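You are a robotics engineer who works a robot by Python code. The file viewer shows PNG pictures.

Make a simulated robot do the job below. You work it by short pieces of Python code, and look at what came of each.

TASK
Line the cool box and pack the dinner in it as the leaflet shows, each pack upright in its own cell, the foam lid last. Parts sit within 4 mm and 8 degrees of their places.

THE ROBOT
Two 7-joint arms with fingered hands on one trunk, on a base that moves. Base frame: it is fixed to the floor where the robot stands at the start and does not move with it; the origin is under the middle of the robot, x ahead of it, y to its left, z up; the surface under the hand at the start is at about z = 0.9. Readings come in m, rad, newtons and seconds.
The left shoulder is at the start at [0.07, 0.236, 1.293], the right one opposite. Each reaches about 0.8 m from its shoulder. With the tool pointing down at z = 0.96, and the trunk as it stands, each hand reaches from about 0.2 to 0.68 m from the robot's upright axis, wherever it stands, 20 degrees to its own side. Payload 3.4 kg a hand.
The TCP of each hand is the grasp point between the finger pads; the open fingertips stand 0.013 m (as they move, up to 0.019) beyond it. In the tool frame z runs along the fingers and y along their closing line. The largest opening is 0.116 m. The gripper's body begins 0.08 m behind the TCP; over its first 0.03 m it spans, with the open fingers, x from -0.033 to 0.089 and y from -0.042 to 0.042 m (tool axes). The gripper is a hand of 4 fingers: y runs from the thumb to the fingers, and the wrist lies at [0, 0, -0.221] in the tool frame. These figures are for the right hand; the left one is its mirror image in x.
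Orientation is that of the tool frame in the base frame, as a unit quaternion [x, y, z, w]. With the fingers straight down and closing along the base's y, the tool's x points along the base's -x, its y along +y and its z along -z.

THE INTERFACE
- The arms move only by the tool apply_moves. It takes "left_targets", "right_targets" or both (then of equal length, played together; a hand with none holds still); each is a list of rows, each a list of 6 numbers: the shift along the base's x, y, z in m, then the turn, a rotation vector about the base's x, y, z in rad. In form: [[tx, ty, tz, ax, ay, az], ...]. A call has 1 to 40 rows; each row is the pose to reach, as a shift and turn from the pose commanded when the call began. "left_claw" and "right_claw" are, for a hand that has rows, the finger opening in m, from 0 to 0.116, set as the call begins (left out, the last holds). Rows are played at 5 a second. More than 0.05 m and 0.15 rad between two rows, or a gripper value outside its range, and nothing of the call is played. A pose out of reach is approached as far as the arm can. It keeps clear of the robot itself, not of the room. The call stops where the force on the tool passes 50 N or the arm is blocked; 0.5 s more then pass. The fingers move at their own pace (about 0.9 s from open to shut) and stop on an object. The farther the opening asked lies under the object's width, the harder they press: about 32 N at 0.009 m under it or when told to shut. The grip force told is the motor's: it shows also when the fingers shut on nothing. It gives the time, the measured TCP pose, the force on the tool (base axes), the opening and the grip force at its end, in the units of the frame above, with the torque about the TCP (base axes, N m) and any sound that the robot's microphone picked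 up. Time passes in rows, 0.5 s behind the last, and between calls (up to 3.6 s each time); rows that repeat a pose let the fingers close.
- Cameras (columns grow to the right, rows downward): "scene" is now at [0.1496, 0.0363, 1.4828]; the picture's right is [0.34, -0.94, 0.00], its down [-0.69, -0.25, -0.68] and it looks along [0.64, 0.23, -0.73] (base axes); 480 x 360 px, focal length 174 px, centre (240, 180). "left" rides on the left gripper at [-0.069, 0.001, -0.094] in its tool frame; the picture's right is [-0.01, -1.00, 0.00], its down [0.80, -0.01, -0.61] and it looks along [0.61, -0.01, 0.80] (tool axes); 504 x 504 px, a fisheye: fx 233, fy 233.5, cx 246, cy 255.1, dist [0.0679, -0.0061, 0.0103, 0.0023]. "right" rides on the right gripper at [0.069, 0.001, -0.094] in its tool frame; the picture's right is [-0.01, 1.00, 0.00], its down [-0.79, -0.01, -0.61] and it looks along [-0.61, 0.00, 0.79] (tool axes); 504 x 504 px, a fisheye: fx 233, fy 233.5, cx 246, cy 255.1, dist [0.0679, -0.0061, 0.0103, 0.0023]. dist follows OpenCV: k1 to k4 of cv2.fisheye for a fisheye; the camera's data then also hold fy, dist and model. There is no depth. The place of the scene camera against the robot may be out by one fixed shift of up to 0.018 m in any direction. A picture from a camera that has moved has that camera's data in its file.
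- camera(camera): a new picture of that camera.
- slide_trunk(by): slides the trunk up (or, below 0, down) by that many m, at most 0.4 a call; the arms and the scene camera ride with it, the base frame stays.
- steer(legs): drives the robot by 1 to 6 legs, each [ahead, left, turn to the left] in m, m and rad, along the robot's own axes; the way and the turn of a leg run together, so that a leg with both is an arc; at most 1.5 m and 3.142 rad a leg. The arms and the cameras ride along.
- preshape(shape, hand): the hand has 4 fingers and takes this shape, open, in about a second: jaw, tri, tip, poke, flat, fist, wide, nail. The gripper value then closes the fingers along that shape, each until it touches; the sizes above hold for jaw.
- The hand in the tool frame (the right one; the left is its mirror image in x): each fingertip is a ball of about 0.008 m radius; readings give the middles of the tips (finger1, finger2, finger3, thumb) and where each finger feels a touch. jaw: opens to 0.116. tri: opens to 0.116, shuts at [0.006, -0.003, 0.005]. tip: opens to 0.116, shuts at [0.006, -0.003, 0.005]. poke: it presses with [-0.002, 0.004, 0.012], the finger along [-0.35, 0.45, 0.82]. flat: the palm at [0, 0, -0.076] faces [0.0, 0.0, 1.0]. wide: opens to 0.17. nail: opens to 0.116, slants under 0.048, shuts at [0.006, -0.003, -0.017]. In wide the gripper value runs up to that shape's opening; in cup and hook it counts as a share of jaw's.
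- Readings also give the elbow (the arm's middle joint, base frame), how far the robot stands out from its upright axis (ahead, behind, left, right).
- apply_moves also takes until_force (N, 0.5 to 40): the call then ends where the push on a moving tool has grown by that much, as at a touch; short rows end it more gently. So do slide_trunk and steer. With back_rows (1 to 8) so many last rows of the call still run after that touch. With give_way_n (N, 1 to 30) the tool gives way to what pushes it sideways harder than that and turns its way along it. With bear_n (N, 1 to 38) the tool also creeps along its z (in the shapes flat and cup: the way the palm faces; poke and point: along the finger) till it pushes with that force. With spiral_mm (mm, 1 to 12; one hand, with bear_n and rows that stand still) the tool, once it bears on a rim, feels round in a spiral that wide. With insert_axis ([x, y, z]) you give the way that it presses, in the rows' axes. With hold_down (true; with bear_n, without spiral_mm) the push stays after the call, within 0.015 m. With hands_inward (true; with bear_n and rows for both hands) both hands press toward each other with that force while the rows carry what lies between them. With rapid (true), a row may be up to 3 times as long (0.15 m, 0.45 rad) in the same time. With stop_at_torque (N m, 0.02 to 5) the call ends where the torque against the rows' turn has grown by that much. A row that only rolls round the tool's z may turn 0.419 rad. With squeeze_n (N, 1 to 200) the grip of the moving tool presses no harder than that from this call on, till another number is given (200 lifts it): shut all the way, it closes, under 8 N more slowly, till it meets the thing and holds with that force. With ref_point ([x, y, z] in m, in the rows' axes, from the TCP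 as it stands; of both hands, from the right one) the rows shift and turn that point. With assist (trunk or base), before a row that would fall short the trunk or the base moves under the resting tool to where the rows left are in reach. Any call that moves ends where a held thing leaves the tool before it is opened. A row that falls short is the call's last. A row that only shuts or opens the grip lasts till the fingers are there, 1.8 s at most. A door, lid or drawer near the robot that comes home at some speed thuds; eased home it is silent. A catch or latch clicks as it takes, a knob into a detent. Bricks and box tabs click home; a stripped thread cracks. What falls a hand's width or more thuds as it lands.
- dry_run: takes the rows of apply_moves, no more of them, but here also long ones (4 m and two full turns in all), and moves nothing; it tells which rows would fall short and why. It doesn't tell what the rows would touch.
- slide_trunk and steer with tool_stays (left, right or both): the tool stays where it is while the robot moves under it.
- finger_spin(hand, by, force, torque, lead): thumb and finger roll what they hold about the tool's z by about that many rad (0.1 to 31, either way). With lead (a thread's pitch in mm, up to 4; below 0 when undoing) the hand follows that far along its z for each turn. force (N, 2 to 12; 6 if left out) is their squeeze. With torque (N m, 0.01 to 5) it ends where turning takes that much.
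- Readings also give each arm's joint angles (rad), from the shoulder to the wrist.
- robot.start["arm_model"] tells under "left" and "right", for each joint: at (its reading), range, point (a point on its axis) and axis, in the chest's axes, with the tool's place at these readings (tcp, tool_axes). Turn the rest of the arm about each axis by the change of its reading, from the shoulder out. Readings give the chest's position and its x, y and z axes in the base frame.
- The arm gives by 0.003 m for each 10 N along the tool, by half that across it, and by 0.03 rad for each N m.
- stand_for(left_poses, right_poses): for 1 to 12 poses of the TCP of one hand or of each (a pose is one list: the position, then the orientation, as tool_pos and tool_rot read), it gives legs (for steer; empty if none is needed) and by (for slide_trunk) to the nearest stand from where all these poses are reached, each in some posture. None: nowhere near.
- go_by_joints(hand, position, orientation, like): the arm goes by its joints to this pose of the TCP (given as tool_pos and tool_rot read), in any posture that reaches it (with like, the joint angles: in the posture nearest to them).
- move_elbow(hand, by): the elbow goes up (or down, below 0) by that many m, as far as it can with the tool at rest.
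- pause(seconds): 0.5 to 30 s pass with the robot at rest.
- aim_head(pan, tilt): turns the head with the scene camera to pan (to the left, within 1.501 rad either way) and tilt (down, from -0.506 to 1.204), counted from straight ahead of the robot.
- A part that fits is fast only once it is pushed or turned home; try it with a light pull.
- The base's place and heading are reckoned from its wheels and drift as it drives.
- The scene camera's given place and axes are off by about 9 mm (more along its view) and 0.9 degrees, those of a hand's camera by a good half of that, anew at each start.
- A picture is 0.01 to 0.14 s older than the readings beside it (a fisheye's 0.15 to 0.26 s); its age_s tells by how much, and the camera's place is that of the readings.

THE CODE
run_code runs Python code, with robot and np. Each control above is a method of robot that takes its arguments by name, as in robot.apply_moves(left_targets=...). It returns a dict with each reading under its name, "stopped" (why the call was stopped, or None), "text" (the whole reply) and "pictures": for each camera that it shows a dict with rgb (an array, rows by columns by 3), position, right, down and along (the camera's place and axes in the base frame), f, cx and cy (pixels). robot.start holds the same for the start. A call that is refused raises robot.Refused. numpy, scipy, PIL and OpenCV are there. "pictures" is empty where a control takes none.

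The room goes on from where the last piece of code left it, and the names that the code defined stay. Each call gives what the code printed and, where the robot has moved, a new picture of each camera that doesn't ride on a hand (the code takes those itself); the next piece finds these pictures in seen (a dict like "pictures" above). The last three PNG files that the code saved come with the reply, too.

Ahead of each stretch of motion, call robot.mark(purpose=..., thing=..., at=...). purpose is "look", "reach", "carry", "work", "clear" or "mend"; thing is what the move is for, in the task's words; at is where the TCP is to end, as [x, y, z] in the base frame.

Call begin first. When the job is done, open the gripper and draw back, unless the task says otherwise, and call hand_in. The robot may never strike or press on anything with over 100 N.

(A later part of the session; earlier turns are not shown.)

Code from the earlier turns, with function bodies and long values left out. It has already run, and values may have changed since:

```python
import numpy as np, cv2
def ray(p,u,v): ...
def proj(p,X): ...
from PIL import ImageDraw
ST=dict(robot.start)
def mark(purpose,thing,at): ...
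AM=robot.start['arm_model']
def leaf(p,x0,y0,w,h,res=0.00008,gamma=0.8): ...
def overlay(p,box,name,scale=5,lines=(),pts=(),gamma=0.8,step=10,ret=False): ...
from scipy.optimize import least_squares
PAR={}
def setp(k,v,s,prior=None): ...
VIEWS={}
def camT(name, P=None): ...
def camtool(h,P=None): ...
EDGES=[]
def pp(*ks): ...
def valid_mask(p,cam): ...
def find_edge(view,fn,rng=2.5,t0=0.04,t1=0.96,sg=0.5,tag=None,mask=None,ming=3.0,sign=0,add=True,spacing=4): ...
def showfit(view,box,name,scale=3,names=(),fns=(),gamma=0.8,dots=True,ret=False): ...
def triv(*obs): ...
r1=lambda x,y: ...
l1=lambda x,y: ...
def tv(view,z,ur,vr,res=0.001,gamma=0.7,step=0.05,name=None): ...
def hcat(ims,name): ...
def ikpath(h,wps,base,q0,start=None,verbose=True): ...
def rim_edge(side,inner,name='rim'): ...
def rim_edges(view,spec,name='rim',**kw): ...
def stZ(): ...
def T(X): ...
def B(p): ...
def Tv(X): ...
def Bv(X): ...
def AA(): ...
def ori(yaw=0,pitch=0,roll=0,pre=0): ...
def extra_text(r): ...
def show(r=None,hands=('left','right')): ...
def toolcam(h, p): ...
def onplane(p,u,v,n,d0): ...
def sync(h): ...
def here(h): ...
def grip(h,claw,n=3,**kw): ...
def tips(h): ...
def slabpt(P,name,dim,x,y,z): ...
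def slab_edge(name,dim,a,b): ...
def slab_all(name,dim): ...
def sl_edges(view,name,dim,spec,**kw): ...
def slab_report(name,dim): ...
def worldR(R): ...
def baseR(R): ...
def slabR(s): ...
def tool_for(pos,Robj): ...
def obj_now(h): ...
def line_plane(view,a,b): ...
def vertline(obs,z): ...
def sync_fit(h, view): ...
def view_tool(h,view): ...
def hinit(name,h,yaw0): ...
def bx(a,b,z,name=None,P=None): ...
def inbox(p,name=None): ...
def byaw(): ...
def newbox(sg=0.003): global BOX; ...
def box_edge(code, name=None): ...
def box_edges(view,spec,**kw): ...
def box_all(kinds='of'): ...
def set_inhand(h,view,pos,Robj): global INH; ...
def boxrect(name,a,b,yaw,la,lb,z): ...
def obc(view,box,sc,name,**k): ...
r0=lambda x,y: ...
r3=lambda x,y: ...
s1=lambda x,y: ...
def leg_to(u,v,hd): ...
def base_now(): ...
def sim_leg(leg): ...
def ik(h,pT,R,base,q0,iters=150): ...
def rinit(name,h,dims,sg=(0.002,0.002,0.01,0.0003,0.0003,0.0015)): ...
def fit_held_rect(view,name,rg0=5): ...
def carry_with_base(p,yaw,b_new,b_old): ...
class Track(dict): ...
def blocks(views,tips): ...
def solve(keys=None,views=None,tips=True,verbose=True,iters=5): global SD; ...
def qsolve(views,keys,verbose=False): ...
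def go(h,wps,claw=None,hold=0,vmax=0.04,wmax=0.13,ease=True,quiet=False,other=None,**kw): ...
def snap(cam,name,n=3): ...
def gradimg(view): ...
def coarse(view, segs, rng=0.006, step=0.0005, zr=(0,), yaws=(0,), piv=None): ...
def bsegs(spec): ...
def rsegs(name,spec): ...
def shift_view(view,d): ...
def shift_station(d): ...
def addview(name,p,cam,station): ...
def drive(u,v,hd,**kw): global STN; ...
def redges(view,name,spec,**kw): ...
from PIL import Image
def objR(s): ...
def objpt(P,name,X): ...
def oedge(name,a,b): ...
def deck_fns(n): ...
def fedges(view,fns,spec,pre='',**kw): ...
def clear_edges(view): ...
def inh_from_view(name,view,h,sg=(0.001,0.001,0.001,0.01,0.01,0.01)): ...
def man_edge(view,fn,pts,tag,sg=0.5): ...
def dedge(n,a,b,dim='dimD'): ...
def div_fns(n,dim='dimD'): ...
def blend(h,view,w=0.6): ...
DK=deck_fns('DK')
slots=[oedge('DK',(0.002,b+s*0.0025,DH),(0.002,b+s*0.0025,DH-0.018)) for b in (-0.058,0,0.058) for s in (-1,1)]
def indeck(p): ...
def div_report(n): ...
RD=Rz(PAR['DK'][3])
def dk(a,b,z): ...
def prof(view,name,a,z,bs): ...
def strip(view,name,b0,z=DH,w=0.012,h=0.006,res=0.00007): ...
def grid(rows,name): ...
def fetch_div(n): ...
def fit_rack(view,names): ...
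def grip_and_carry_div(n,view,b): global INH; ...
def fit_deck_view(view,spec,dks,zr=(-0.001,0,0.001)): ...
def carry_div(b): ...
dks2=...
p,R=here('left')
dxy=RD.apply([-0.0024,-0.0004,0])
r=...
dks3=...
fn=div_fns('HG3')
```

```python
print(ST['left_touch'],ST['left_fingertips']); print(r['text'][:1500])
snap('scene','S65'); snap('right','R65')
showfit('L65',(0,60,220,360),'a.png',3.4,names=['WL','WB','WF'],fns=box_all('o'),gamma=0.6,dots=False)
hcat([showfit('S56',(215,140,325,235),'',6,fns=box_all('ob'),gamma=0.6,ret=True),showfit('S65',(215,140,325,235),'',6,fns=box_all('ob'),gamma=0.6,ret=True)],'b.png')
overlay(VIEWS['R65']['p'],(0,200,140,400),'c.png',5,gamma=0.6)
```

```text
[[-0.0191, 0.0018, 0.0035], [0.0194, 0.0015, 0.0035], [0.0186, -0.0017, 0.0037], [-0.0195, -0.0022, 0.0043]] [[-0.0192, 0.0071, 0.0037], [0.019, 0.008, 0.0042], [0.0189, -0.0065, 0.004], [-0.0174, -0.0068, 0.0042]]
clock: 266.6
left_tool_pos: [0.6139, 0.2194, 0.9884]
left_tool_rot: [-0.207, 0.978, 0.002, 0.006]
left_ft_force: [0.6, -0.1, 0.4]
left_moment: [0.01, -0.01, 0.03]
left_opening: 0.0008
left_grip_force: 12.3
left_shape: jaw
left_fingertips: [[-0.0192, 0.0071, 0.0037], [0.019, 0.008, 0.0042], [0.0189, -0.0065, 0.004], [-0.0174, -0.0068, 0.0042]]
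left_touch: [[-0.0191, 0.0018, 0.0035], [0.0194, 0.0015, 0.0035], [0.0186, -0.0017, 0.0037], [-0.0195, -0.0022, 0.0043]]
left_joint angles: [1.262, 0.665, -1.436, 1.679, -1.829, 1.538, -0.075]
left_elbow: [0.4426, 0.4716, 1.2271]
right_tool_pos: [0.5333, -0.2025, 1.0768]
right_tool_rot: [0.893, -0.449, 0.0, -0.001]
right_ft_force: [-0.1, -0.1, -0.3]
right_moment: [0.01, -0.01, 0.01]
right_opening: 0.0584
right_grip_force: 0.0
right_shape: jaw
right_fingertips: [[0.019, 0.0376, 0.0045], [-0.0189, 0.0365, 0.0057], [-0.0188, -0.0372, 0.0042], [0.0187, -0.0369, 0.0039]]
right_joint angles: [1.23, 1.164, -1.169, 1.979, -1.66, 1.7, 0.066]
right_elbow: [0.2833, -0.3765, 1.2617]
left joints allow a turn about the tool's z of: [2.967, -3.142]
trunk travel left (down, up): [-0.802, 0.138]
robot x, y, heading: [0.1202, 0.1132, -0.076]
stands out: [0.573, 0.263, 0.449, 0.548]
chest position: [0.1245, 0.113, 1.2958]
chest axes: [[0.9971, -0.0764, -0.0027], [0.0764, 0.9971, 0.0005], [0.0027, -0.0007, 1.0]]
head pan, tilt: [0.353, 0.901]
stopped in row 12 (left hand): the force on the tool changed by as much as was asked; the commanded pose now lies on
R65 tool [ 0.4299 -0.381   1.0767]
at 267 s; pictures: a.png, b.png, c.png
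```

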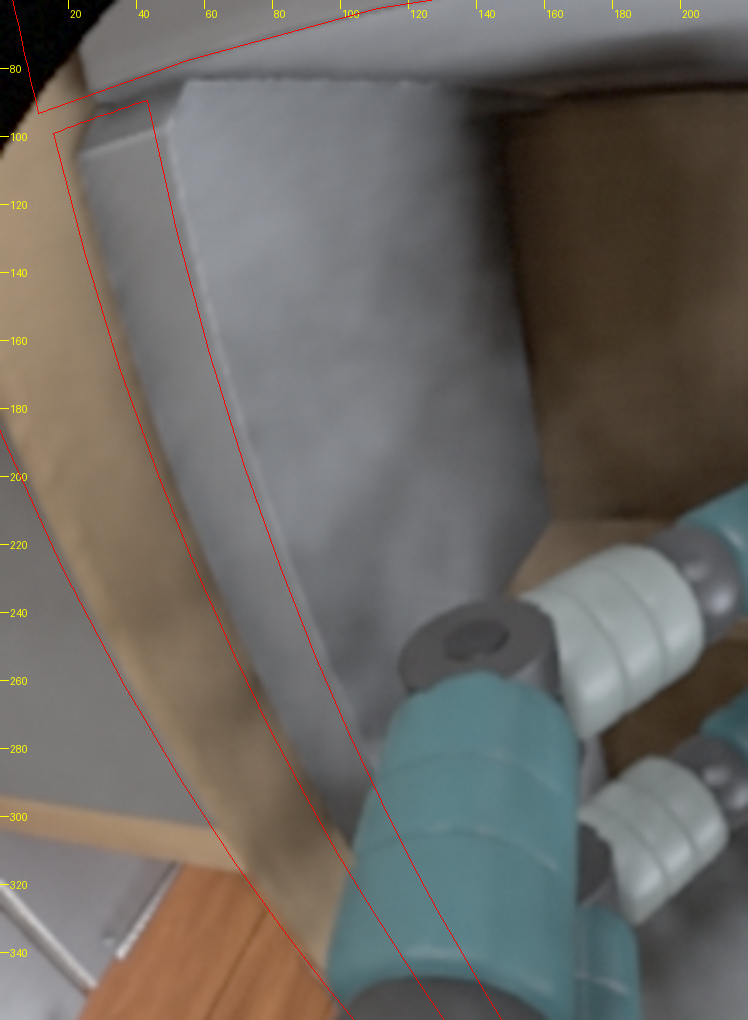

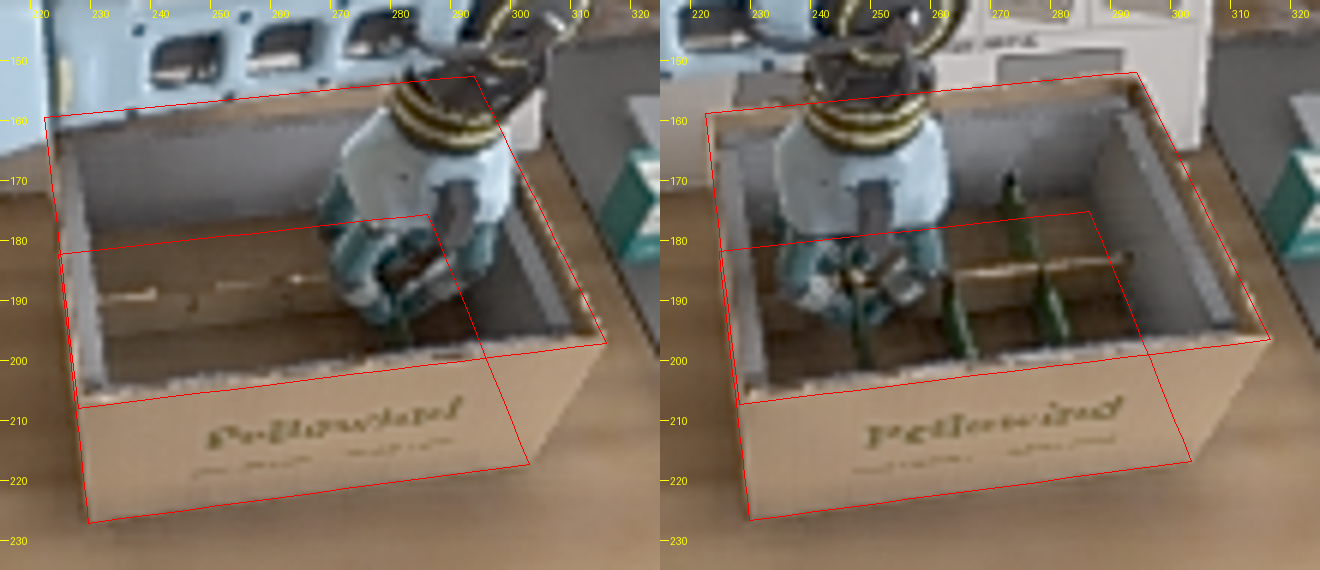

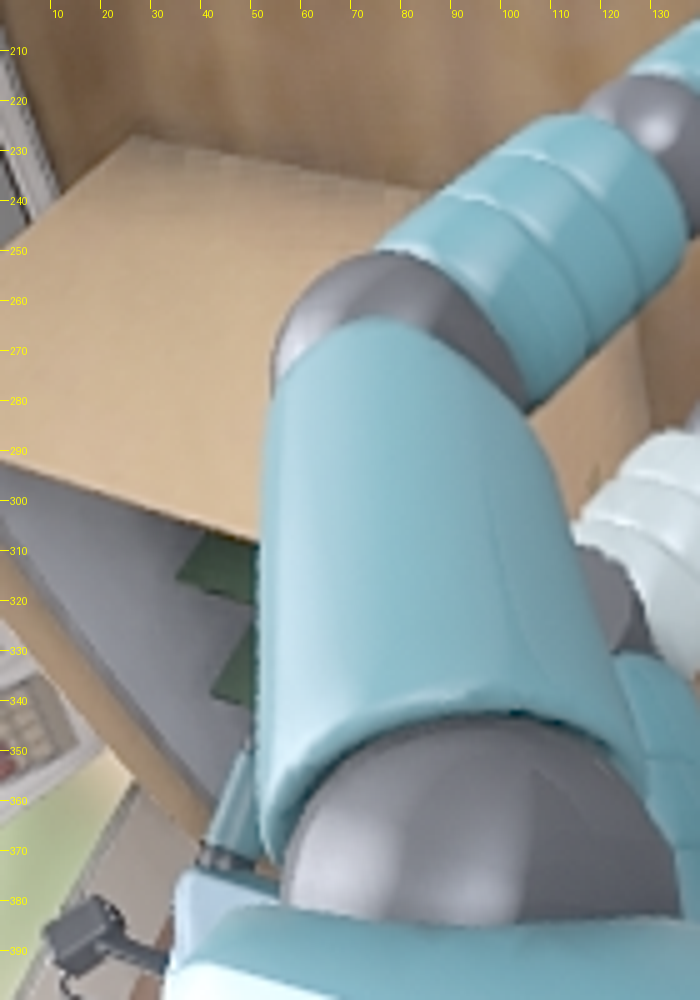

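```python
p,R=here('left'); dxy=RD.apply([-0.0003,0.0,0])
r=go('left',[(p+dxy+[0,0,-0.003],R,0.0015),(p+dxy+[0,0,-0.017],R,0.002)],until_force=5)
print('went down',1000*(p-here('left')[0]))
```

```text
left err mm [1.4 0.5 1.9] deg [-0.22 -0.21  0.05]
t 269.1 stopped: no
left T [ 0.6578 -0.0189  0.9733] F [ 0.1 -0.1 -0.6] M [-0.02  0.05  0.02] open 0.0008 grip 11.8 q [ 1.24  0.65 -1.45  1.66 -1.85  1.51 -0.08]
went down [ 0.29978707  0.01130098 17.        ]
at 269 s; pictures: scene
```

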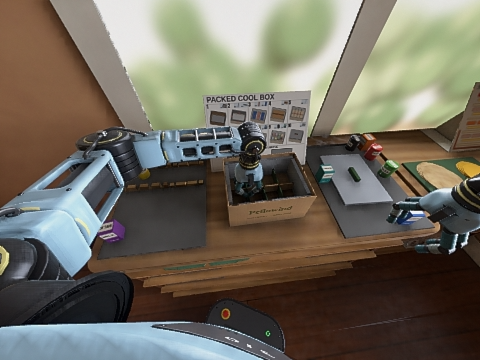

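```python
snap('left','L66')
fit_deck_view('L66',[],dks3,zr=(-0.002,-0.001,0,0.001))
inh_from_view('HG4','L66','left',(0.003,0.003,0.0004,0.05,0.002,0.004)); fn=div_fns('HG4'); div_report('HG4')
showfit('L66',(0,0,504,400),'a.png',2,fns=list(DK.values())+box_all('o')+list(fn.values()),gamma=0.6)
hcat([showfit('L66',b,'',9,fns=list(fn.values()),gamma=0.5,ret=True,dots=False) for b in [(222,68,262,160),(222,160,258,252),(222,255,258,349)]],'c.png')
```

```text
L66 tool [ 0.6577 -0.0186  0.9734] vs cmd mm [1.3 0.8 2. ] deg [-0.23 -0.13 -0.07]
[-0.0005  0.0005 -0.001 ]
n 98 median|r| 0.3 rms 0.64
n 95 median|r| 0.28 rms 0.6
v_L66 [ 0.1  0.2 -1.3  0.9  1.2  1.8] +- [0.3 0.2 0.2 1.4 1.1 0.8]
top [-0.36 57.89 36.93] bottom [-0.29 57.76  1.33] rot [-0.21 -0.12 -0.11]
at 269 s; pictures: a.png, c.png
```

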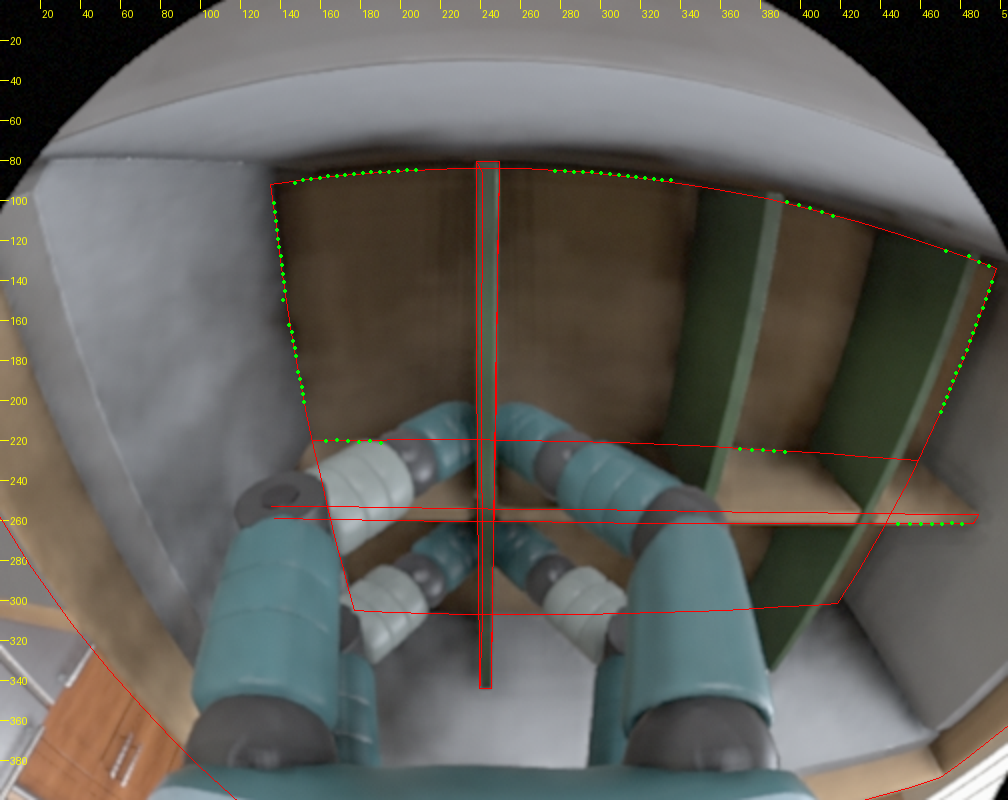

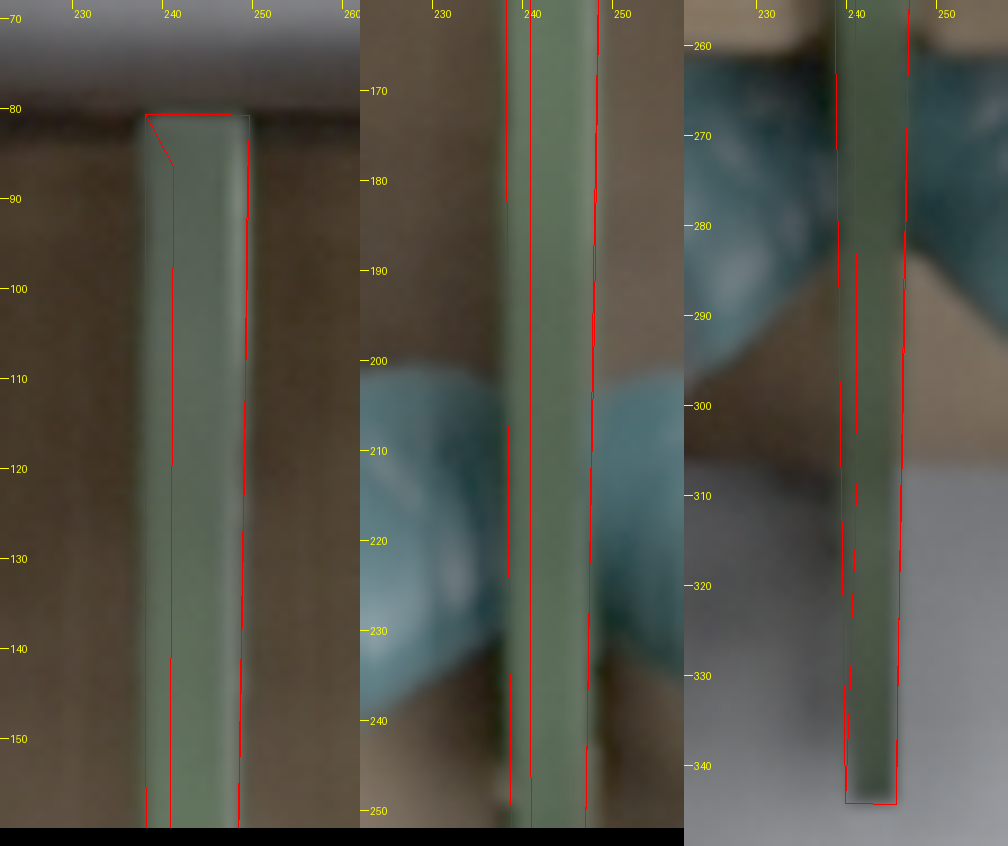

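```python
overlay(VIEWS['R65']['p'],(30,180,230,400),'a.png',4.5,gamma=0.9)
overlay(VIEWS['R65']['p'],(270,180,430,400),'b.png',4.5,gamma=0.9)
```

```text
at 269 s; pictures: a.png, b.png
```

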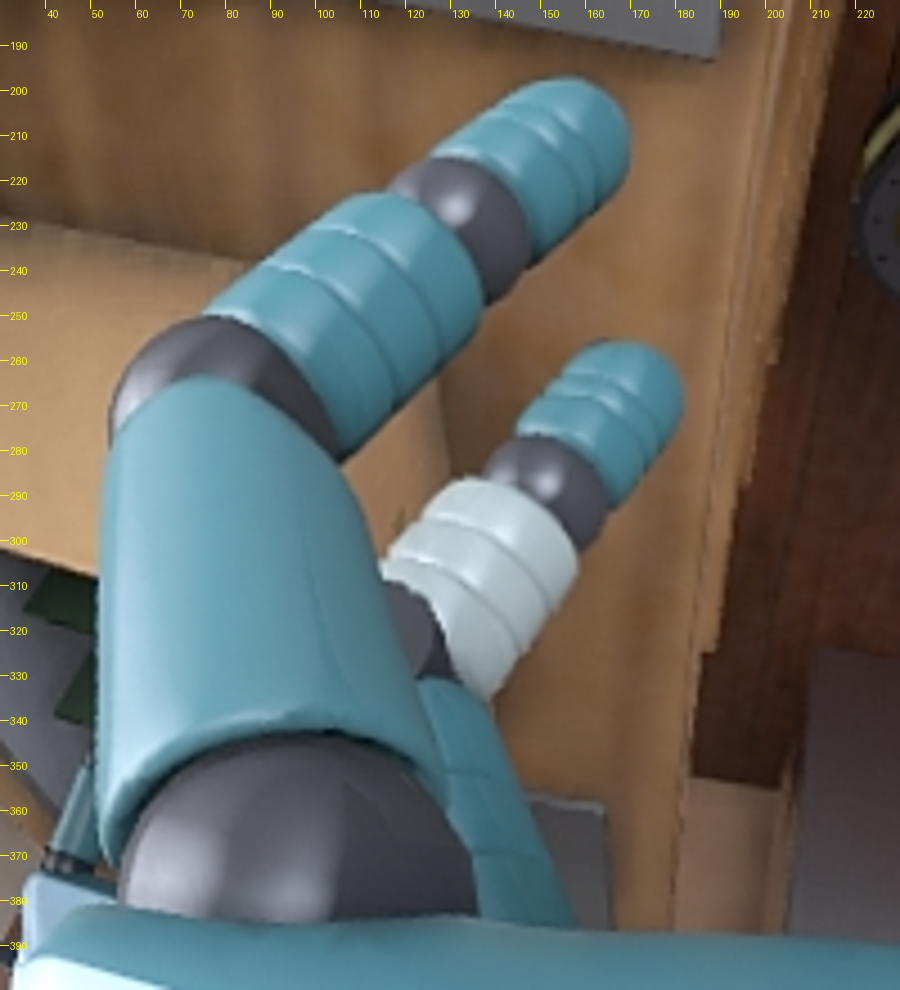

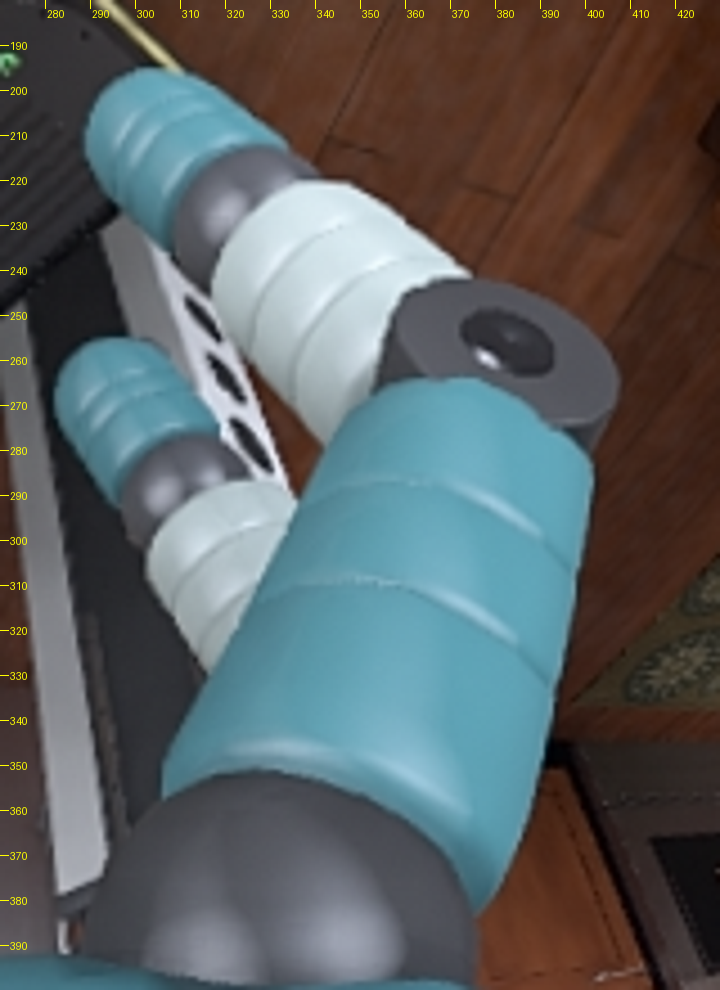

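```python
def fit_ball(h,pts,x,y0,z0,r=None):
    C=camtool(h); D=np.array([ray(C,*p) for p in pts]); o=C['position']
    def f(v):
        c=np.array([x,v[0],v[1]])-o; d=np.linalg.norm(c-(D@c)[:,None]*D,axis=1)
        return np.r_[(d-v[2])*1000,(v[2]-(r or 0.009))*(1000 if r else 30)]
    s=least_squares(f,[y0,z0,r or 0.009]); return (s.x*1000).round(1),np.abs(s.fun).max().round(2)
cA=lambda L:[(30+x/4.5,180+y/4.5) for x,y in L]; cB=lambda L:[(270+x/4.5,180+y/4.5) for x,y in L]
print('tipL',fit_ball('right',cA([(545,81),(570,77),(600,86),(622,108),(631,137),(625,170)]),0.019,-0.037,0.005))
print('tipR',fit_ball('right',cB([(180,74),(150,68),(118,80),(95,105),(85,140),(92,172)]),0.019,0.037,0.005))
print('dipL',fit_ball('right',cA([(390,185),(410,165),(436,156),(529,262),(515,283),(487,306)]),0.019,-0.046,-0.009))
print('dipR',fit_ball('right',cB([(322,180),(305,160),(285,148),(174,245),(188,270),(212,292)]),0.019,0.046,-0.009))
print('pipL',fit_ball('right',cA([(110,445),(110,405),(125,368),(160,335),(200,317),(340,462)]),0.019,-0.06,-0.03))
print('mcpL',fit_ball('right',cA([(118,895),(125,850),(475,860),(478,910)]),0.019,-0.04,-0.07,0.0125))
C=camtool('right')
for nm,p in [('disc centre',cB([(508,342)])[0]),('disc outer',cB([(621,385)])[0]),('disc top',cB([(480,277)])[0]),('disc inner',cB([(392,318)])[0])]:
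    d=ray(C,*p); print(nm,[(1000*(C['position']+d*(xx-C['position'][0])/d[0])).round(1) for xx in (0.028,0.030)])
```

```text
tipL (array([-36.4,   8.3,   7.3]), np.float64(0.05))
tipR (array([37.9,  6.8,  7.8]), np.float64(0.13))
dipL (array([-42.4, -10.6,   8. ]), np.float64(0.11))
dipR (array([43.9, -9.8,  7.8]), np.float64(0.07))
pipL (array([-51.9, -40.2,   9.8]), np.float64(0.13))
mcpL (array([-29.6, -68.8,  12.1]), np.float64(0.91))
disc centre [array([ 28. ,  53.4, -40.2]), array([ 30. ,  51.3, -42.8])]
disc outer [array([ 28. ,  60.6, -45.2]), array([ 30. ,  58.2, -47.5])]
disc top [array([ 28.,  55., -32.]), array([ 30. ,  52.8, -35. ])]
disc inner [array([ 28. ,  45. , -37.4]), array([ 30. ,  43.3, -40.1])]
at 269 s; pictures: none, as the robot has not moved
```

```python
overlay(VIEWS['L48']['p'],(255,185,415,400),'a.png',4.5,gamma=0.6)
overlay(VIEWS['L66']['p'],(235,185,395,400),'b.png',4.5,gamma=0.6)
```

```text
at 269 s; pictures: a.png, b.png
```

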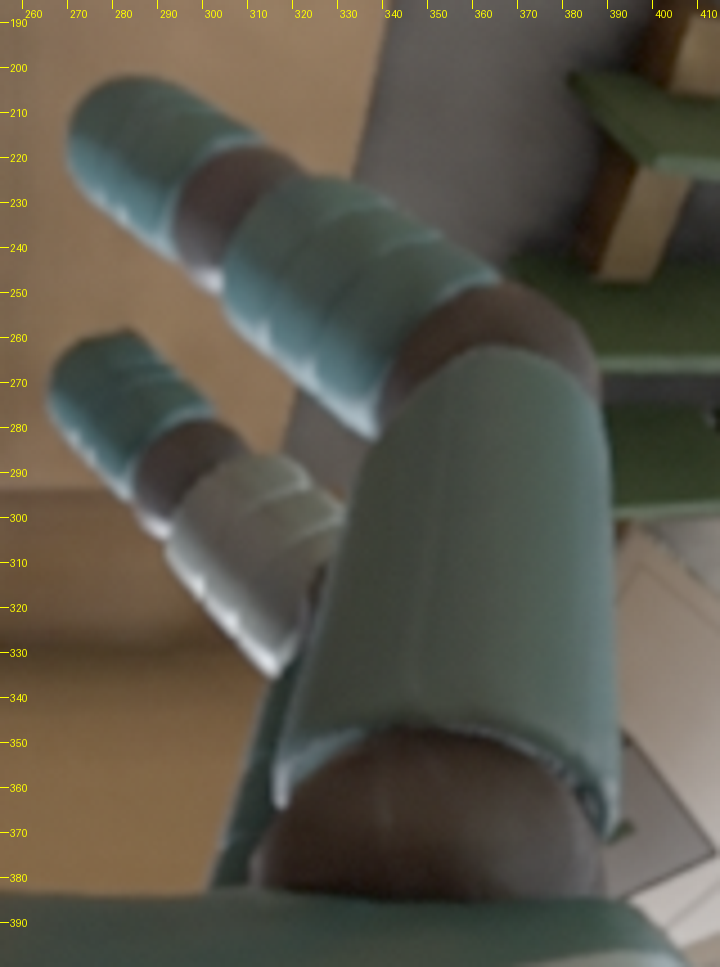

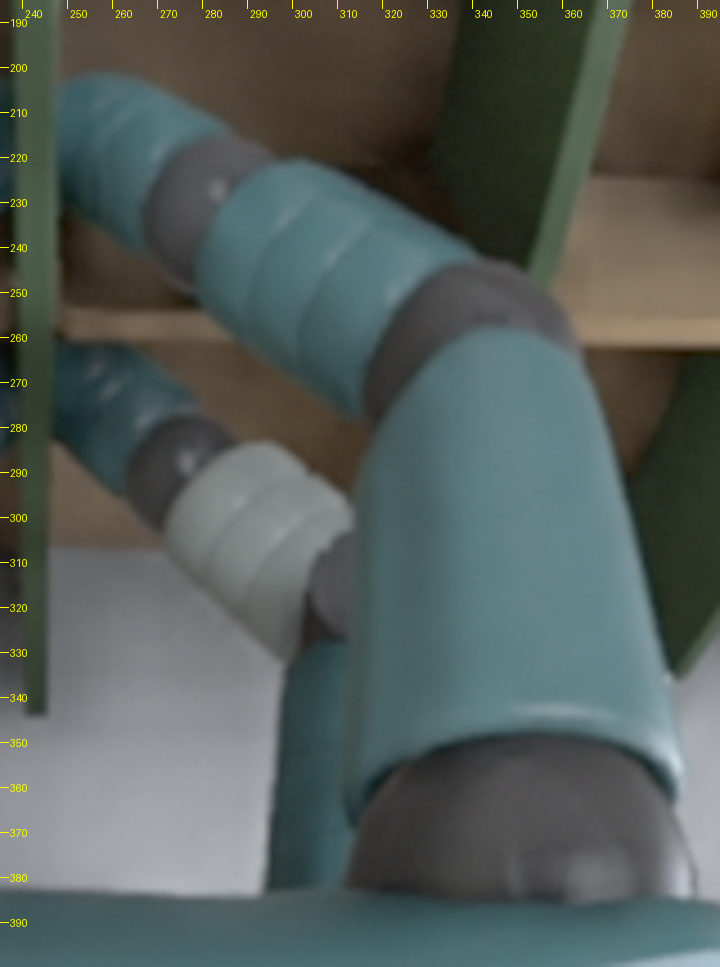

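```python
cA=lambda L:[(255+x/4.5,185+y/4.5) for x,y in L]; cB=lambda L:[(235+x/4.5,185+y/4.5) for x,y in L]
for r_ in (None,0.008):
  print('26 tip',fit_ball('left',cA([(170,80),(135,75),(100,85),(76,110),(67,145),(76,180)]),-0.019,-0.021,0.005,r_))
  print('26 dip',fit_ball('left',cA([(305,175),(288,157),(265,146),(178,258),(195,280),(218,295)]),-0.019,-0.03,-0.009,r_))
  print('0 tip',fit_ball('left',cB([(140,78),(105,72),(75,82),(60,95)]),-0.019,-0.008,0.005,r_))
  print('0 dip',fit_ball('left',cB([(275,160),(255,143),(232,134),(148,255),(168,280),(192,293)]),-0.019,-0.02,-0.009,r_))
for r_ in (None,0.0098):
  print('26 pip',fit_ball('left',cA([(520,287),(555,305),(582,335),(597,370),(600,395),(378,437)]),-0.019,-0.045,-0.035,r_))
  print('0 pip',fit_ball('left',cB([(485,258),(520,268),(550,292),(572,325),(581,355),(365,425)]),-0.019,-0.04,-0.035,r_))
```

```text
26 tip (array([-21.2,   5.8,   8. ]), np.float64(0.13))
26 dip (array([-29.8,  -9.6,   7.7]), np.float64(0.11))
0 tip (array([-8.1,  6.7,  7.6]), np.float64(0.04))
0 dip (array([-17.9,  -8.8,   8. ]), np.float64(0.12))
26 tip (array([-21.2,   5.8,   8. ]), np.float64(0.13))
26 dip (array([-29.8,  -9.6,   7.7]), np.float64(0.28))
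0 tip (array([-8.2,  5.5,  8. ]), np.float64(0.05))
0 dip (array([-17.9,  -8.8,   8. ]), np.float64(0.12))
26 pip (array([-45.1, -36. ,   9.6]), np.float64(0.02))
0 pip (array([-36.3, -32.7,   9.6]), np.float64(0.07))
26 pip (array([-45.1, -36.1,   9.6]), np.float64(0.2))
0 pip (array([-36.3, -32.7,   9.6]), np.float64(0.16))
at 269 s; pictures: none, as the robot has not moved
```

```python
P2=VIEWS['R2']['p']
Image.fromarray(leaf(P2,0.0,0.0,0.48,0.33,res=0.00036)).save('a.png')
Image.fromarray(leaf(P2,0.19,0.11,0.28,0.20,res=0.0002)).save('b.png')
```

```text
at 269 s; pictures: a.png, b.png
```

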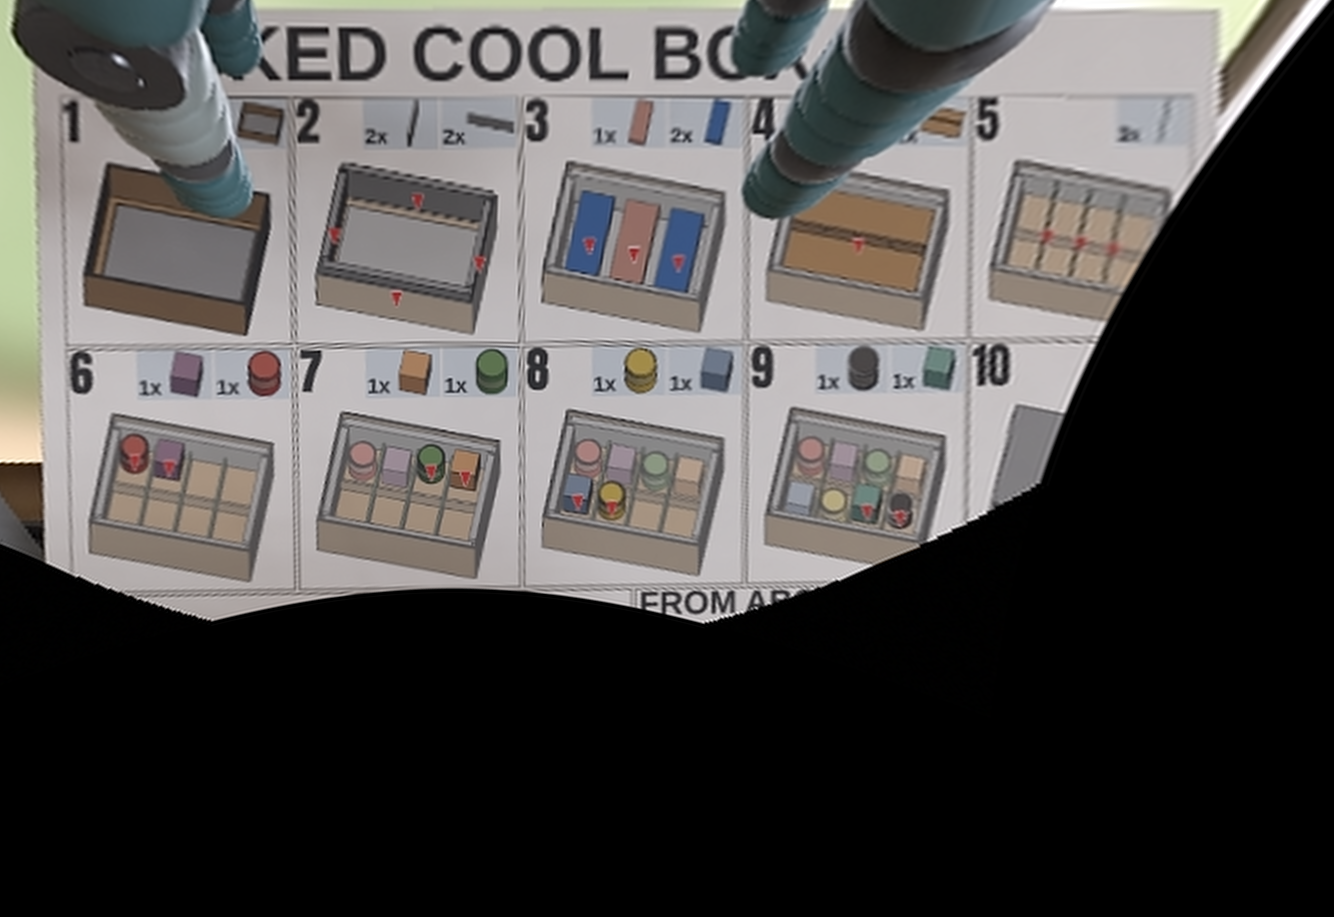

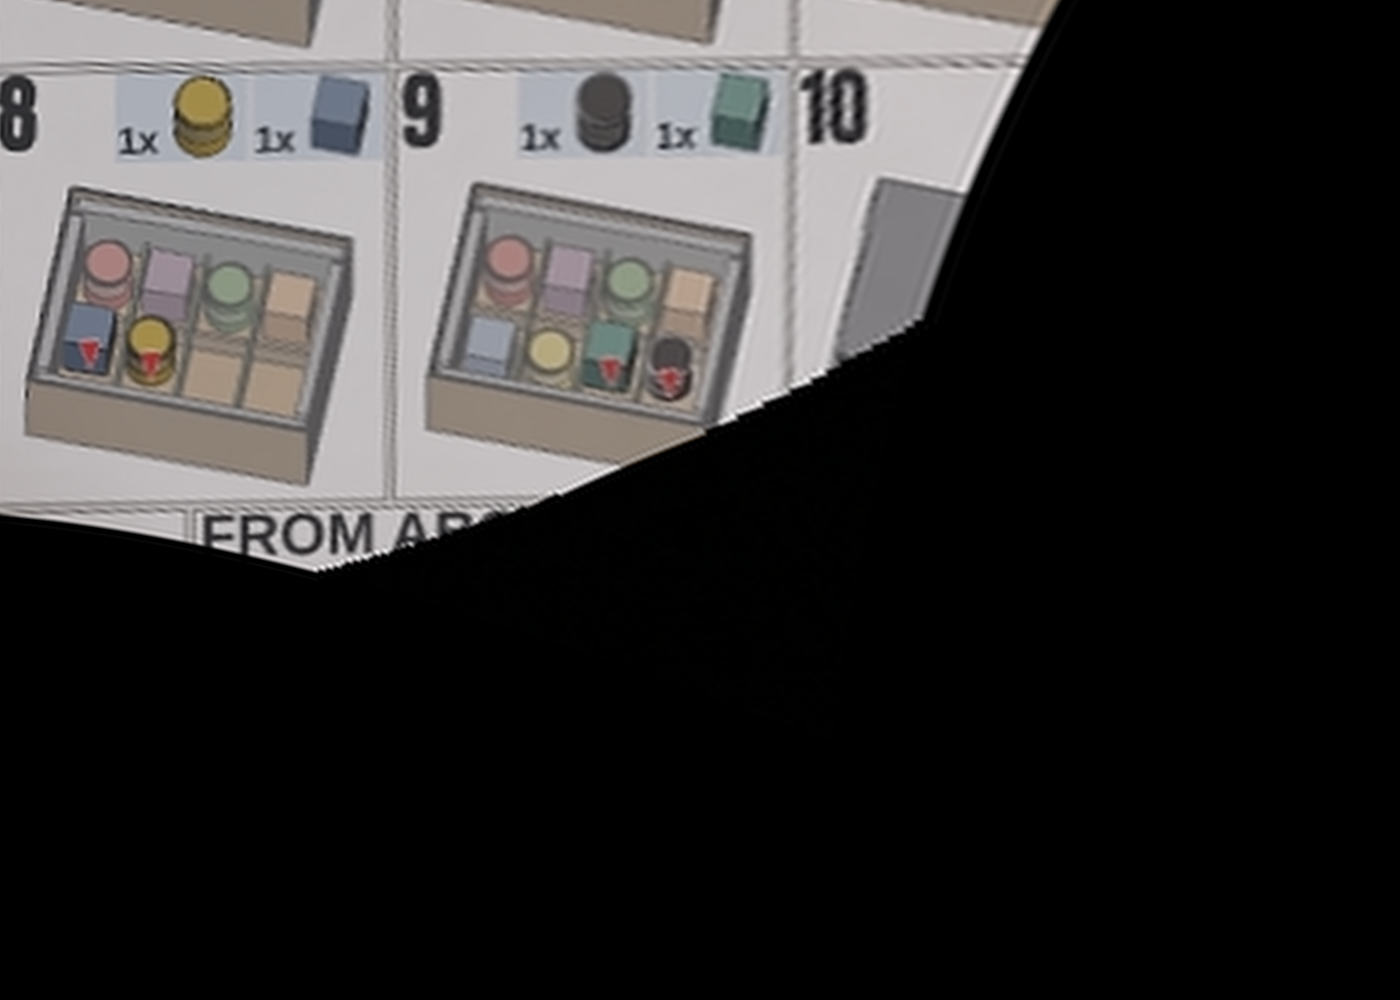

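```python
def lz(x0,y0,w,h,res=0.00007):
    im=Image.fromarray(leaf(P2,x0,y0,w,h,res=res,gamma=0.9)); d=ImageDraw.Draw(im)
    for x in range(0,im.width,100): d.line([(x,0),(x,8)],fill=(255,0,0)); d.text((x+2,8),str(x),fill=(255,0,0))
    for y in range(0,im.height,100): d.line([(0,y),(8,y)],fill=(255,0,0)); d.text((10,y),str(y),fill=(255,0,0))
    return im
lz(0.110,0.143,0.075,0.068).save('a.png'); lz(0.191,0.143,0.075,0.068).save('b.png'); lz(0.271,0.143,0.075,0.068).save('c.png')
```

```text
at 269 s; pictures: a.png, b.png, c.png
```

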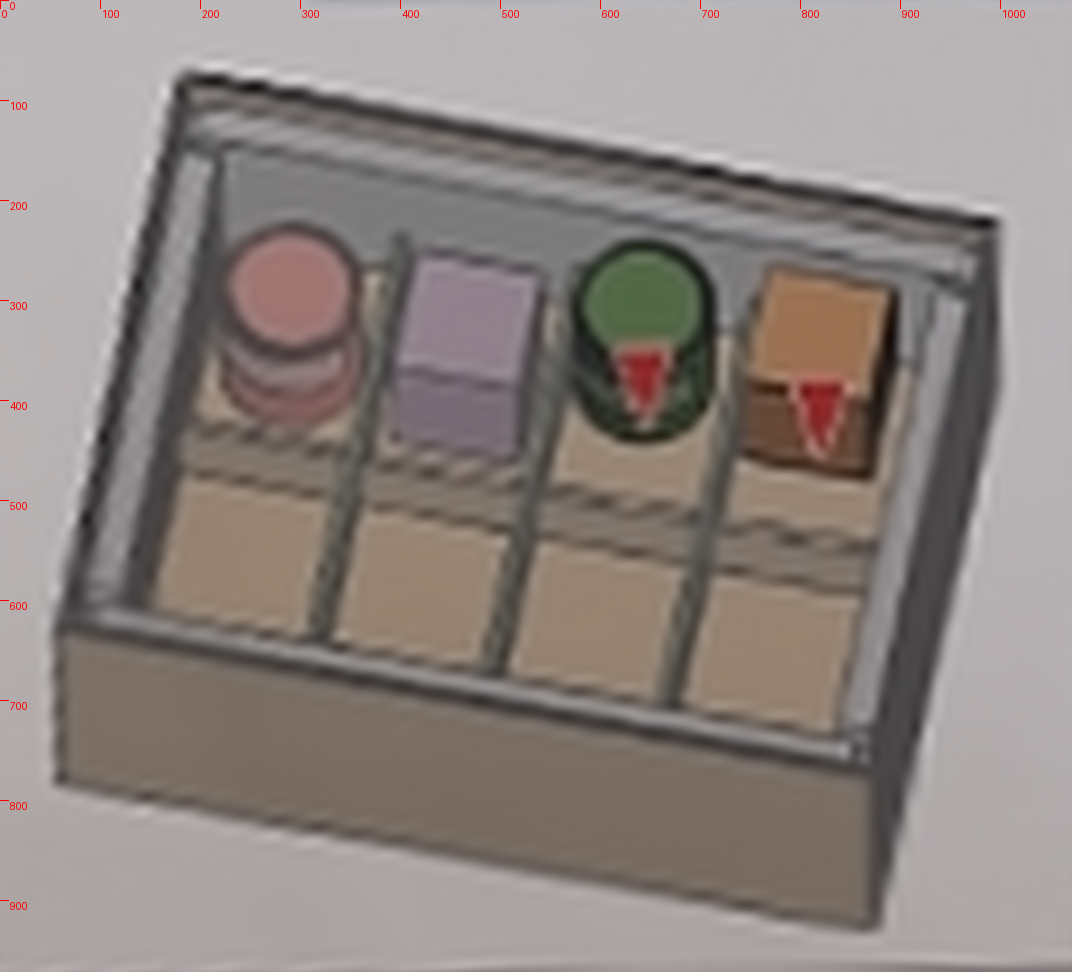

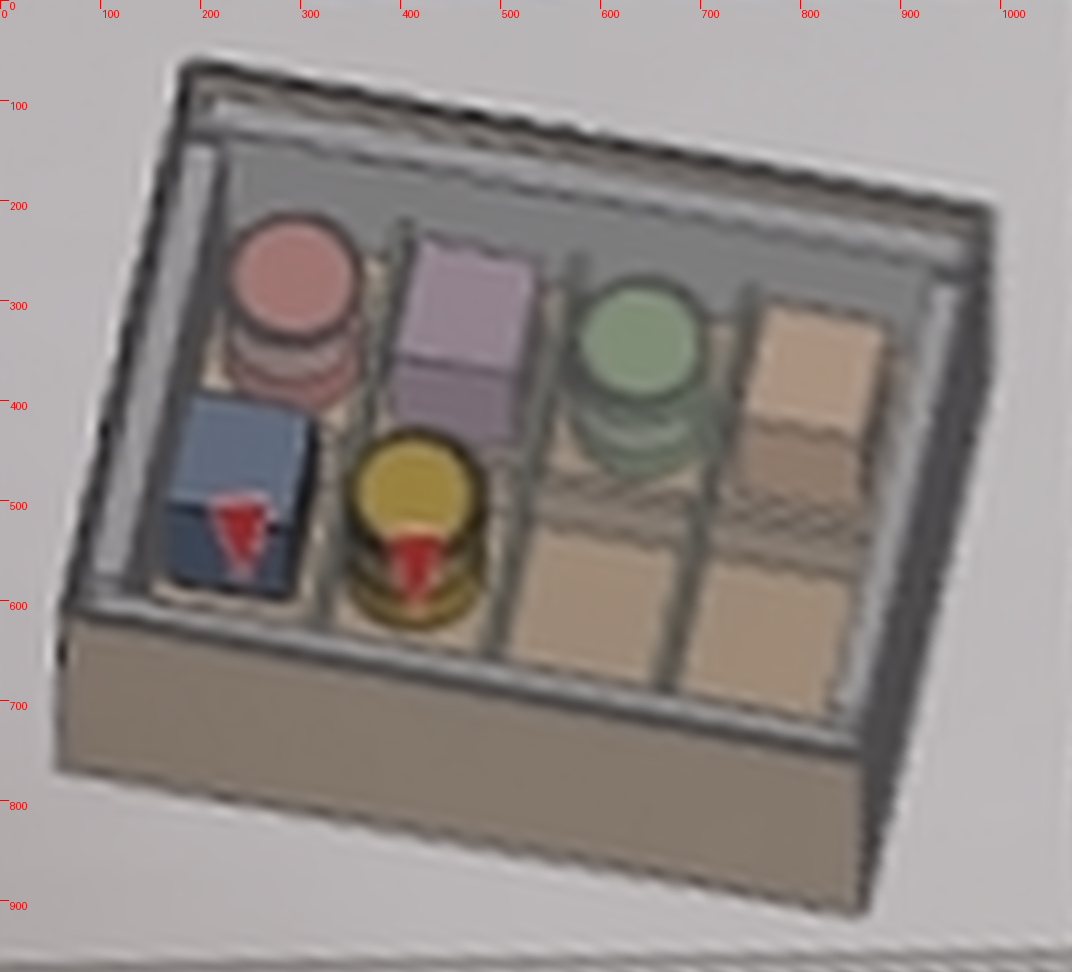

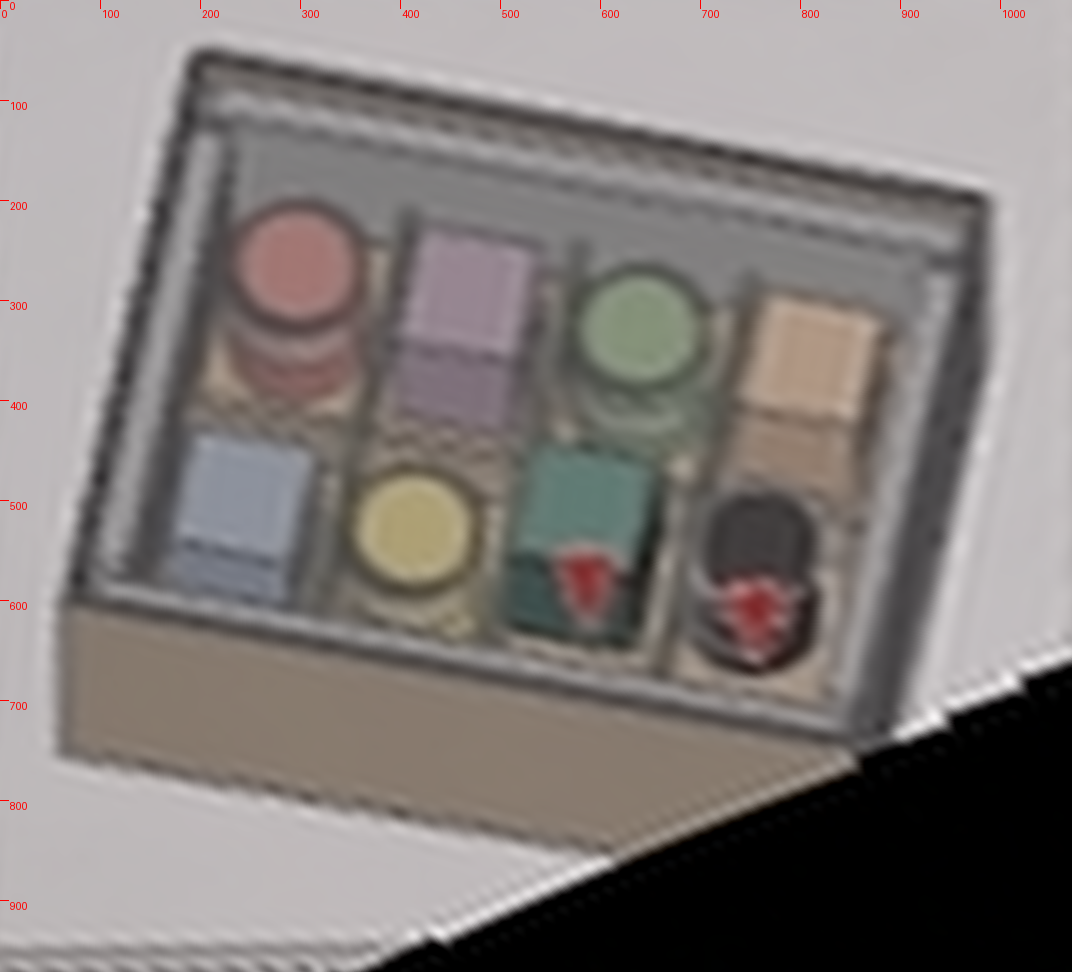

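```python
def cart_fns(n,dim):
    e=lambda a,b: dedge(n,a,b,dim)
    return dict(tN=e((-1,-1,0),(-1,1,0)),tF=e((1,-1,0),(1,1,0)),tL=e((-1,1,0),(1,1,0)),tR=e((-1,-1,0),(1,-1,0)),
      bN=e((-1,-1,1),(-1,1,1)),bF=e((1,-1,1),(1,1,1)),bL=e((-1,1,1),(1,1,1)),bR=e((-1,-1,1),(1,-1,1)),
      FR=e((1,-1,0),(1,-1,1)),FL=e((1,1,0),(1,1,1)),NR=e((-1,-1,0),(-1,-1,1)),NL=e((-1,1,0),(-1,1,1)))
setp('dMilk',[0.042,0.042,0.065],[0.002,0.002,0.003]); setp('milk',[0.560,0.425,0.970,0,0,0],[0.01,0.01,0.003,0.3,0.001,0.001])
fn=cart_fns('milk','dMilk')
def vis_views(X,cams=('left','right','scene'),maxd=0.45):
    out=[]
    for v in VIEWS:
        C=camT(v); d=np.asarray(X)-C['position']; L=np.linalg.norm(d)
        if VIEWS[v]['cam'] in cams and L<maxd and d@C['along']/L>0.45:
            px=proj(C,np.asarray(X)[None])[0]; m=VIEWS[v].setdefault('mask',valid_mask(VIEWS[v]['p'],VIEWS[v]['cam']))
            if 10<px[0]<m.shape[1]-10 and 10<px[1]<m.shape[0]-10 and m[int(px[1]),int(px[0])]: out.append((v,round(L,2),px.round()))
    return out
vs=vis_views([0.56,0.425,0.95],maxd=0.42); print(vs)
def tile(view,X,fns,half=35,sc=5,gamma=0.6,dots=True):
    px=proj(camT(view),np.asarray(X)[None])[0].astype(int); im=showfit(view,(px[0]-half,px[1]-half,px[0]+half,px[1]+half),'',sc,fns=fns,gamma=gamma,ret=True,dots=dots); ImageDraw.Draw(im).text((20,25),view,fill=(255,255,255)); return im
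ts=[tile(v,[0.56,0.425,0.94],list(fn.values())) for v,_,_ in sorted(vs,key=lambda x:x[1])[:7]]+[tile('S56',[0.56,0.425,0.94],list(fn.values()),22,8)]
grid([ts[:4],ts[4:]],'a.png')
```

```text
[('L1', np.float64(0.35), array([189., 216.])), ('L3', np.float64(0.37), array([253., 290.])), ('L4', np.float64(0.3), array([256., 328.])), ('L16', np.float64(0.38), array([164., 352.])), ('L20', np.float64(0.36), array([195., 354.])), ('L24', np.float64(0.31), array([211.,  47.])), ('L47', np.float64(0.41), array([ 66., 165.]))]
at 269 s; pictures: a.png
```

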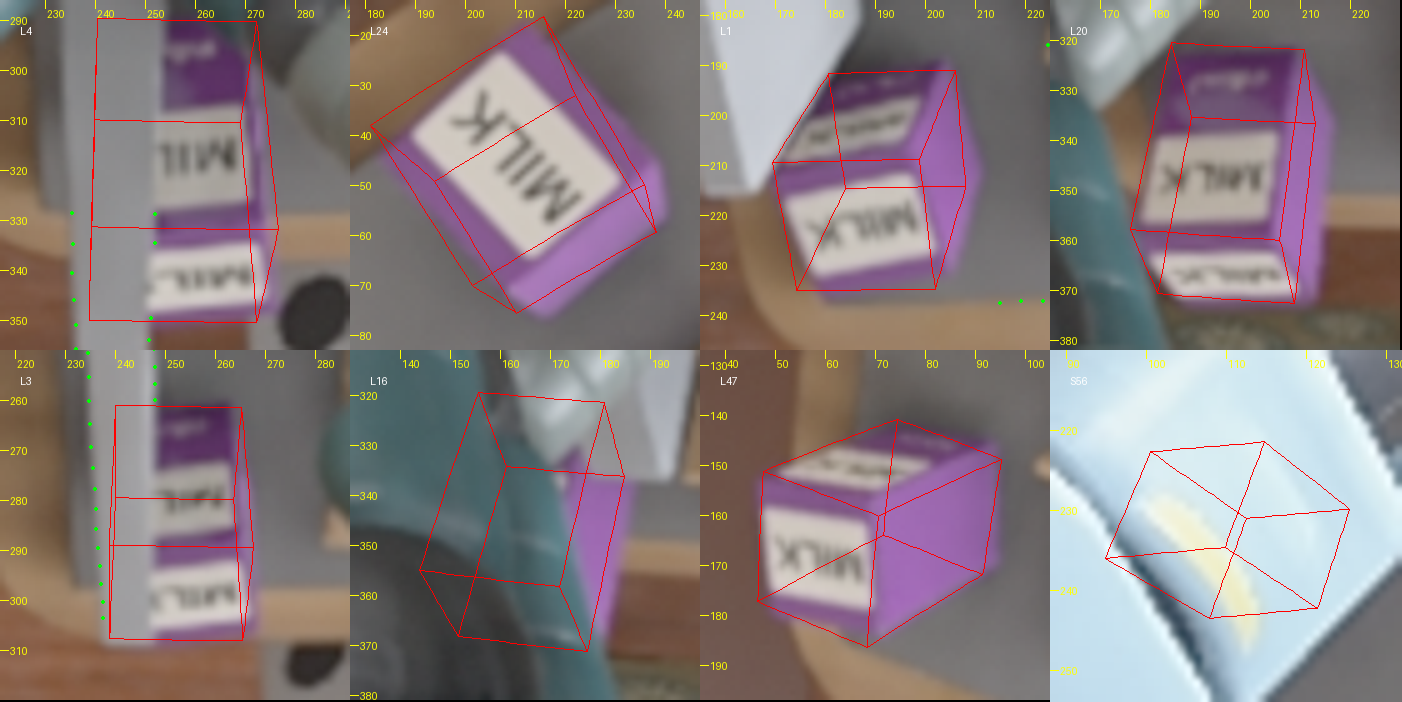

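```python
def visible_edges(view,n,dim):
    C=camT(view); o=objR(PAR[n]).inv().apply(C['position']-PAR[n][:3]); h=PAR[dim]*[0.5,0.5,1]
    f=dict(t=o[2]>0,N=o[0]<-h[0],F=o[0]>h[0],L=o[1]>h[1],R=o[1]<-h[1],b=False)
    return [k for k in cart_fns(n,dim) if f[k[0]] or f[k[1]]]
def fit_cart(n,dim,views,yaws=np.arange(-16,16.1,2),rng=0.008,keys=None,skip={},docoarse=True,free_views=()):
    fn=cart_fns(n,dim)
    if docoarse:
        v=views[0]; d,yw=coarse(v,[(fn[k],0.15,0.85) for k in visible_edges(v,n,dim) if k not in skip.get(v,())],rng=rng,yaws=np.radians(yaws),piv=PAR[n][:3]); PAR[n]=PAR[n]+np.r_[d,yw,0,0]; print('coarse',d,np.degrees(yw))
    for it in range(3):
        for v in views:
            EDGES[:]=[e for e in EDGES if not(e['view']==v and str(e['tag']).startswith(n+'_'))]
            for k in visible_edges(v,n,dim):
                if k not in skip.get(v,()): find_edge(v,fn[k],t0=0.15,t1=0.85,tag=n+'_'+k,rng=2.5 if it==0 else 1.5,ming=1.5,spacing=3)
        solve(keys=(keys or [n,dim])+['v_'+v for v in free_views],views=views,tips=False,verbose=it==2)
    print(n,(PAR[n][:3]*1000).round(1),'rot',np.degrees(PAR[n][3:]).round(2),'dims',(PAR[dim]*1000).round(1))
fit_cart('milk','dMilk',['L24','L1','L47','L20'],free_views=['L24','L1','L47','L20'])
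grid([[tile(v,[0.56,0.425,0.94],list(fn.values())) for v in ['L24','L1','L47','L20']]],'a.png')
print(np.array(AM['right']['range']).T, np.array(AM['left']['range']).T)
```

```text
coarse [ 0.001 -0.003  0.   ] 12.000000000000002
n 597 median|r| 0.19 rms 0.67
milk [561.6 422.2 970.9] rot [11.16 -0.    0.02] dims [41.9 40.6 63.6]
[[-1.15192 -0.40143 -2.56563  0.03491 -2.86234 -2.00713 -3.00197]
 [ 2.96706  2.56563  2.56563  2.51327  2.86234  2.00713  3.00197]] [[-1.15192 -0.40143 -2.56563  0.03491 -2.86234 -2.00713 -3.00197]
 [ 2.96706  2.56563  2.56563  2.51327  2.86234  2.00713  3.00197]]
at 269 s; pictures: a.png
```

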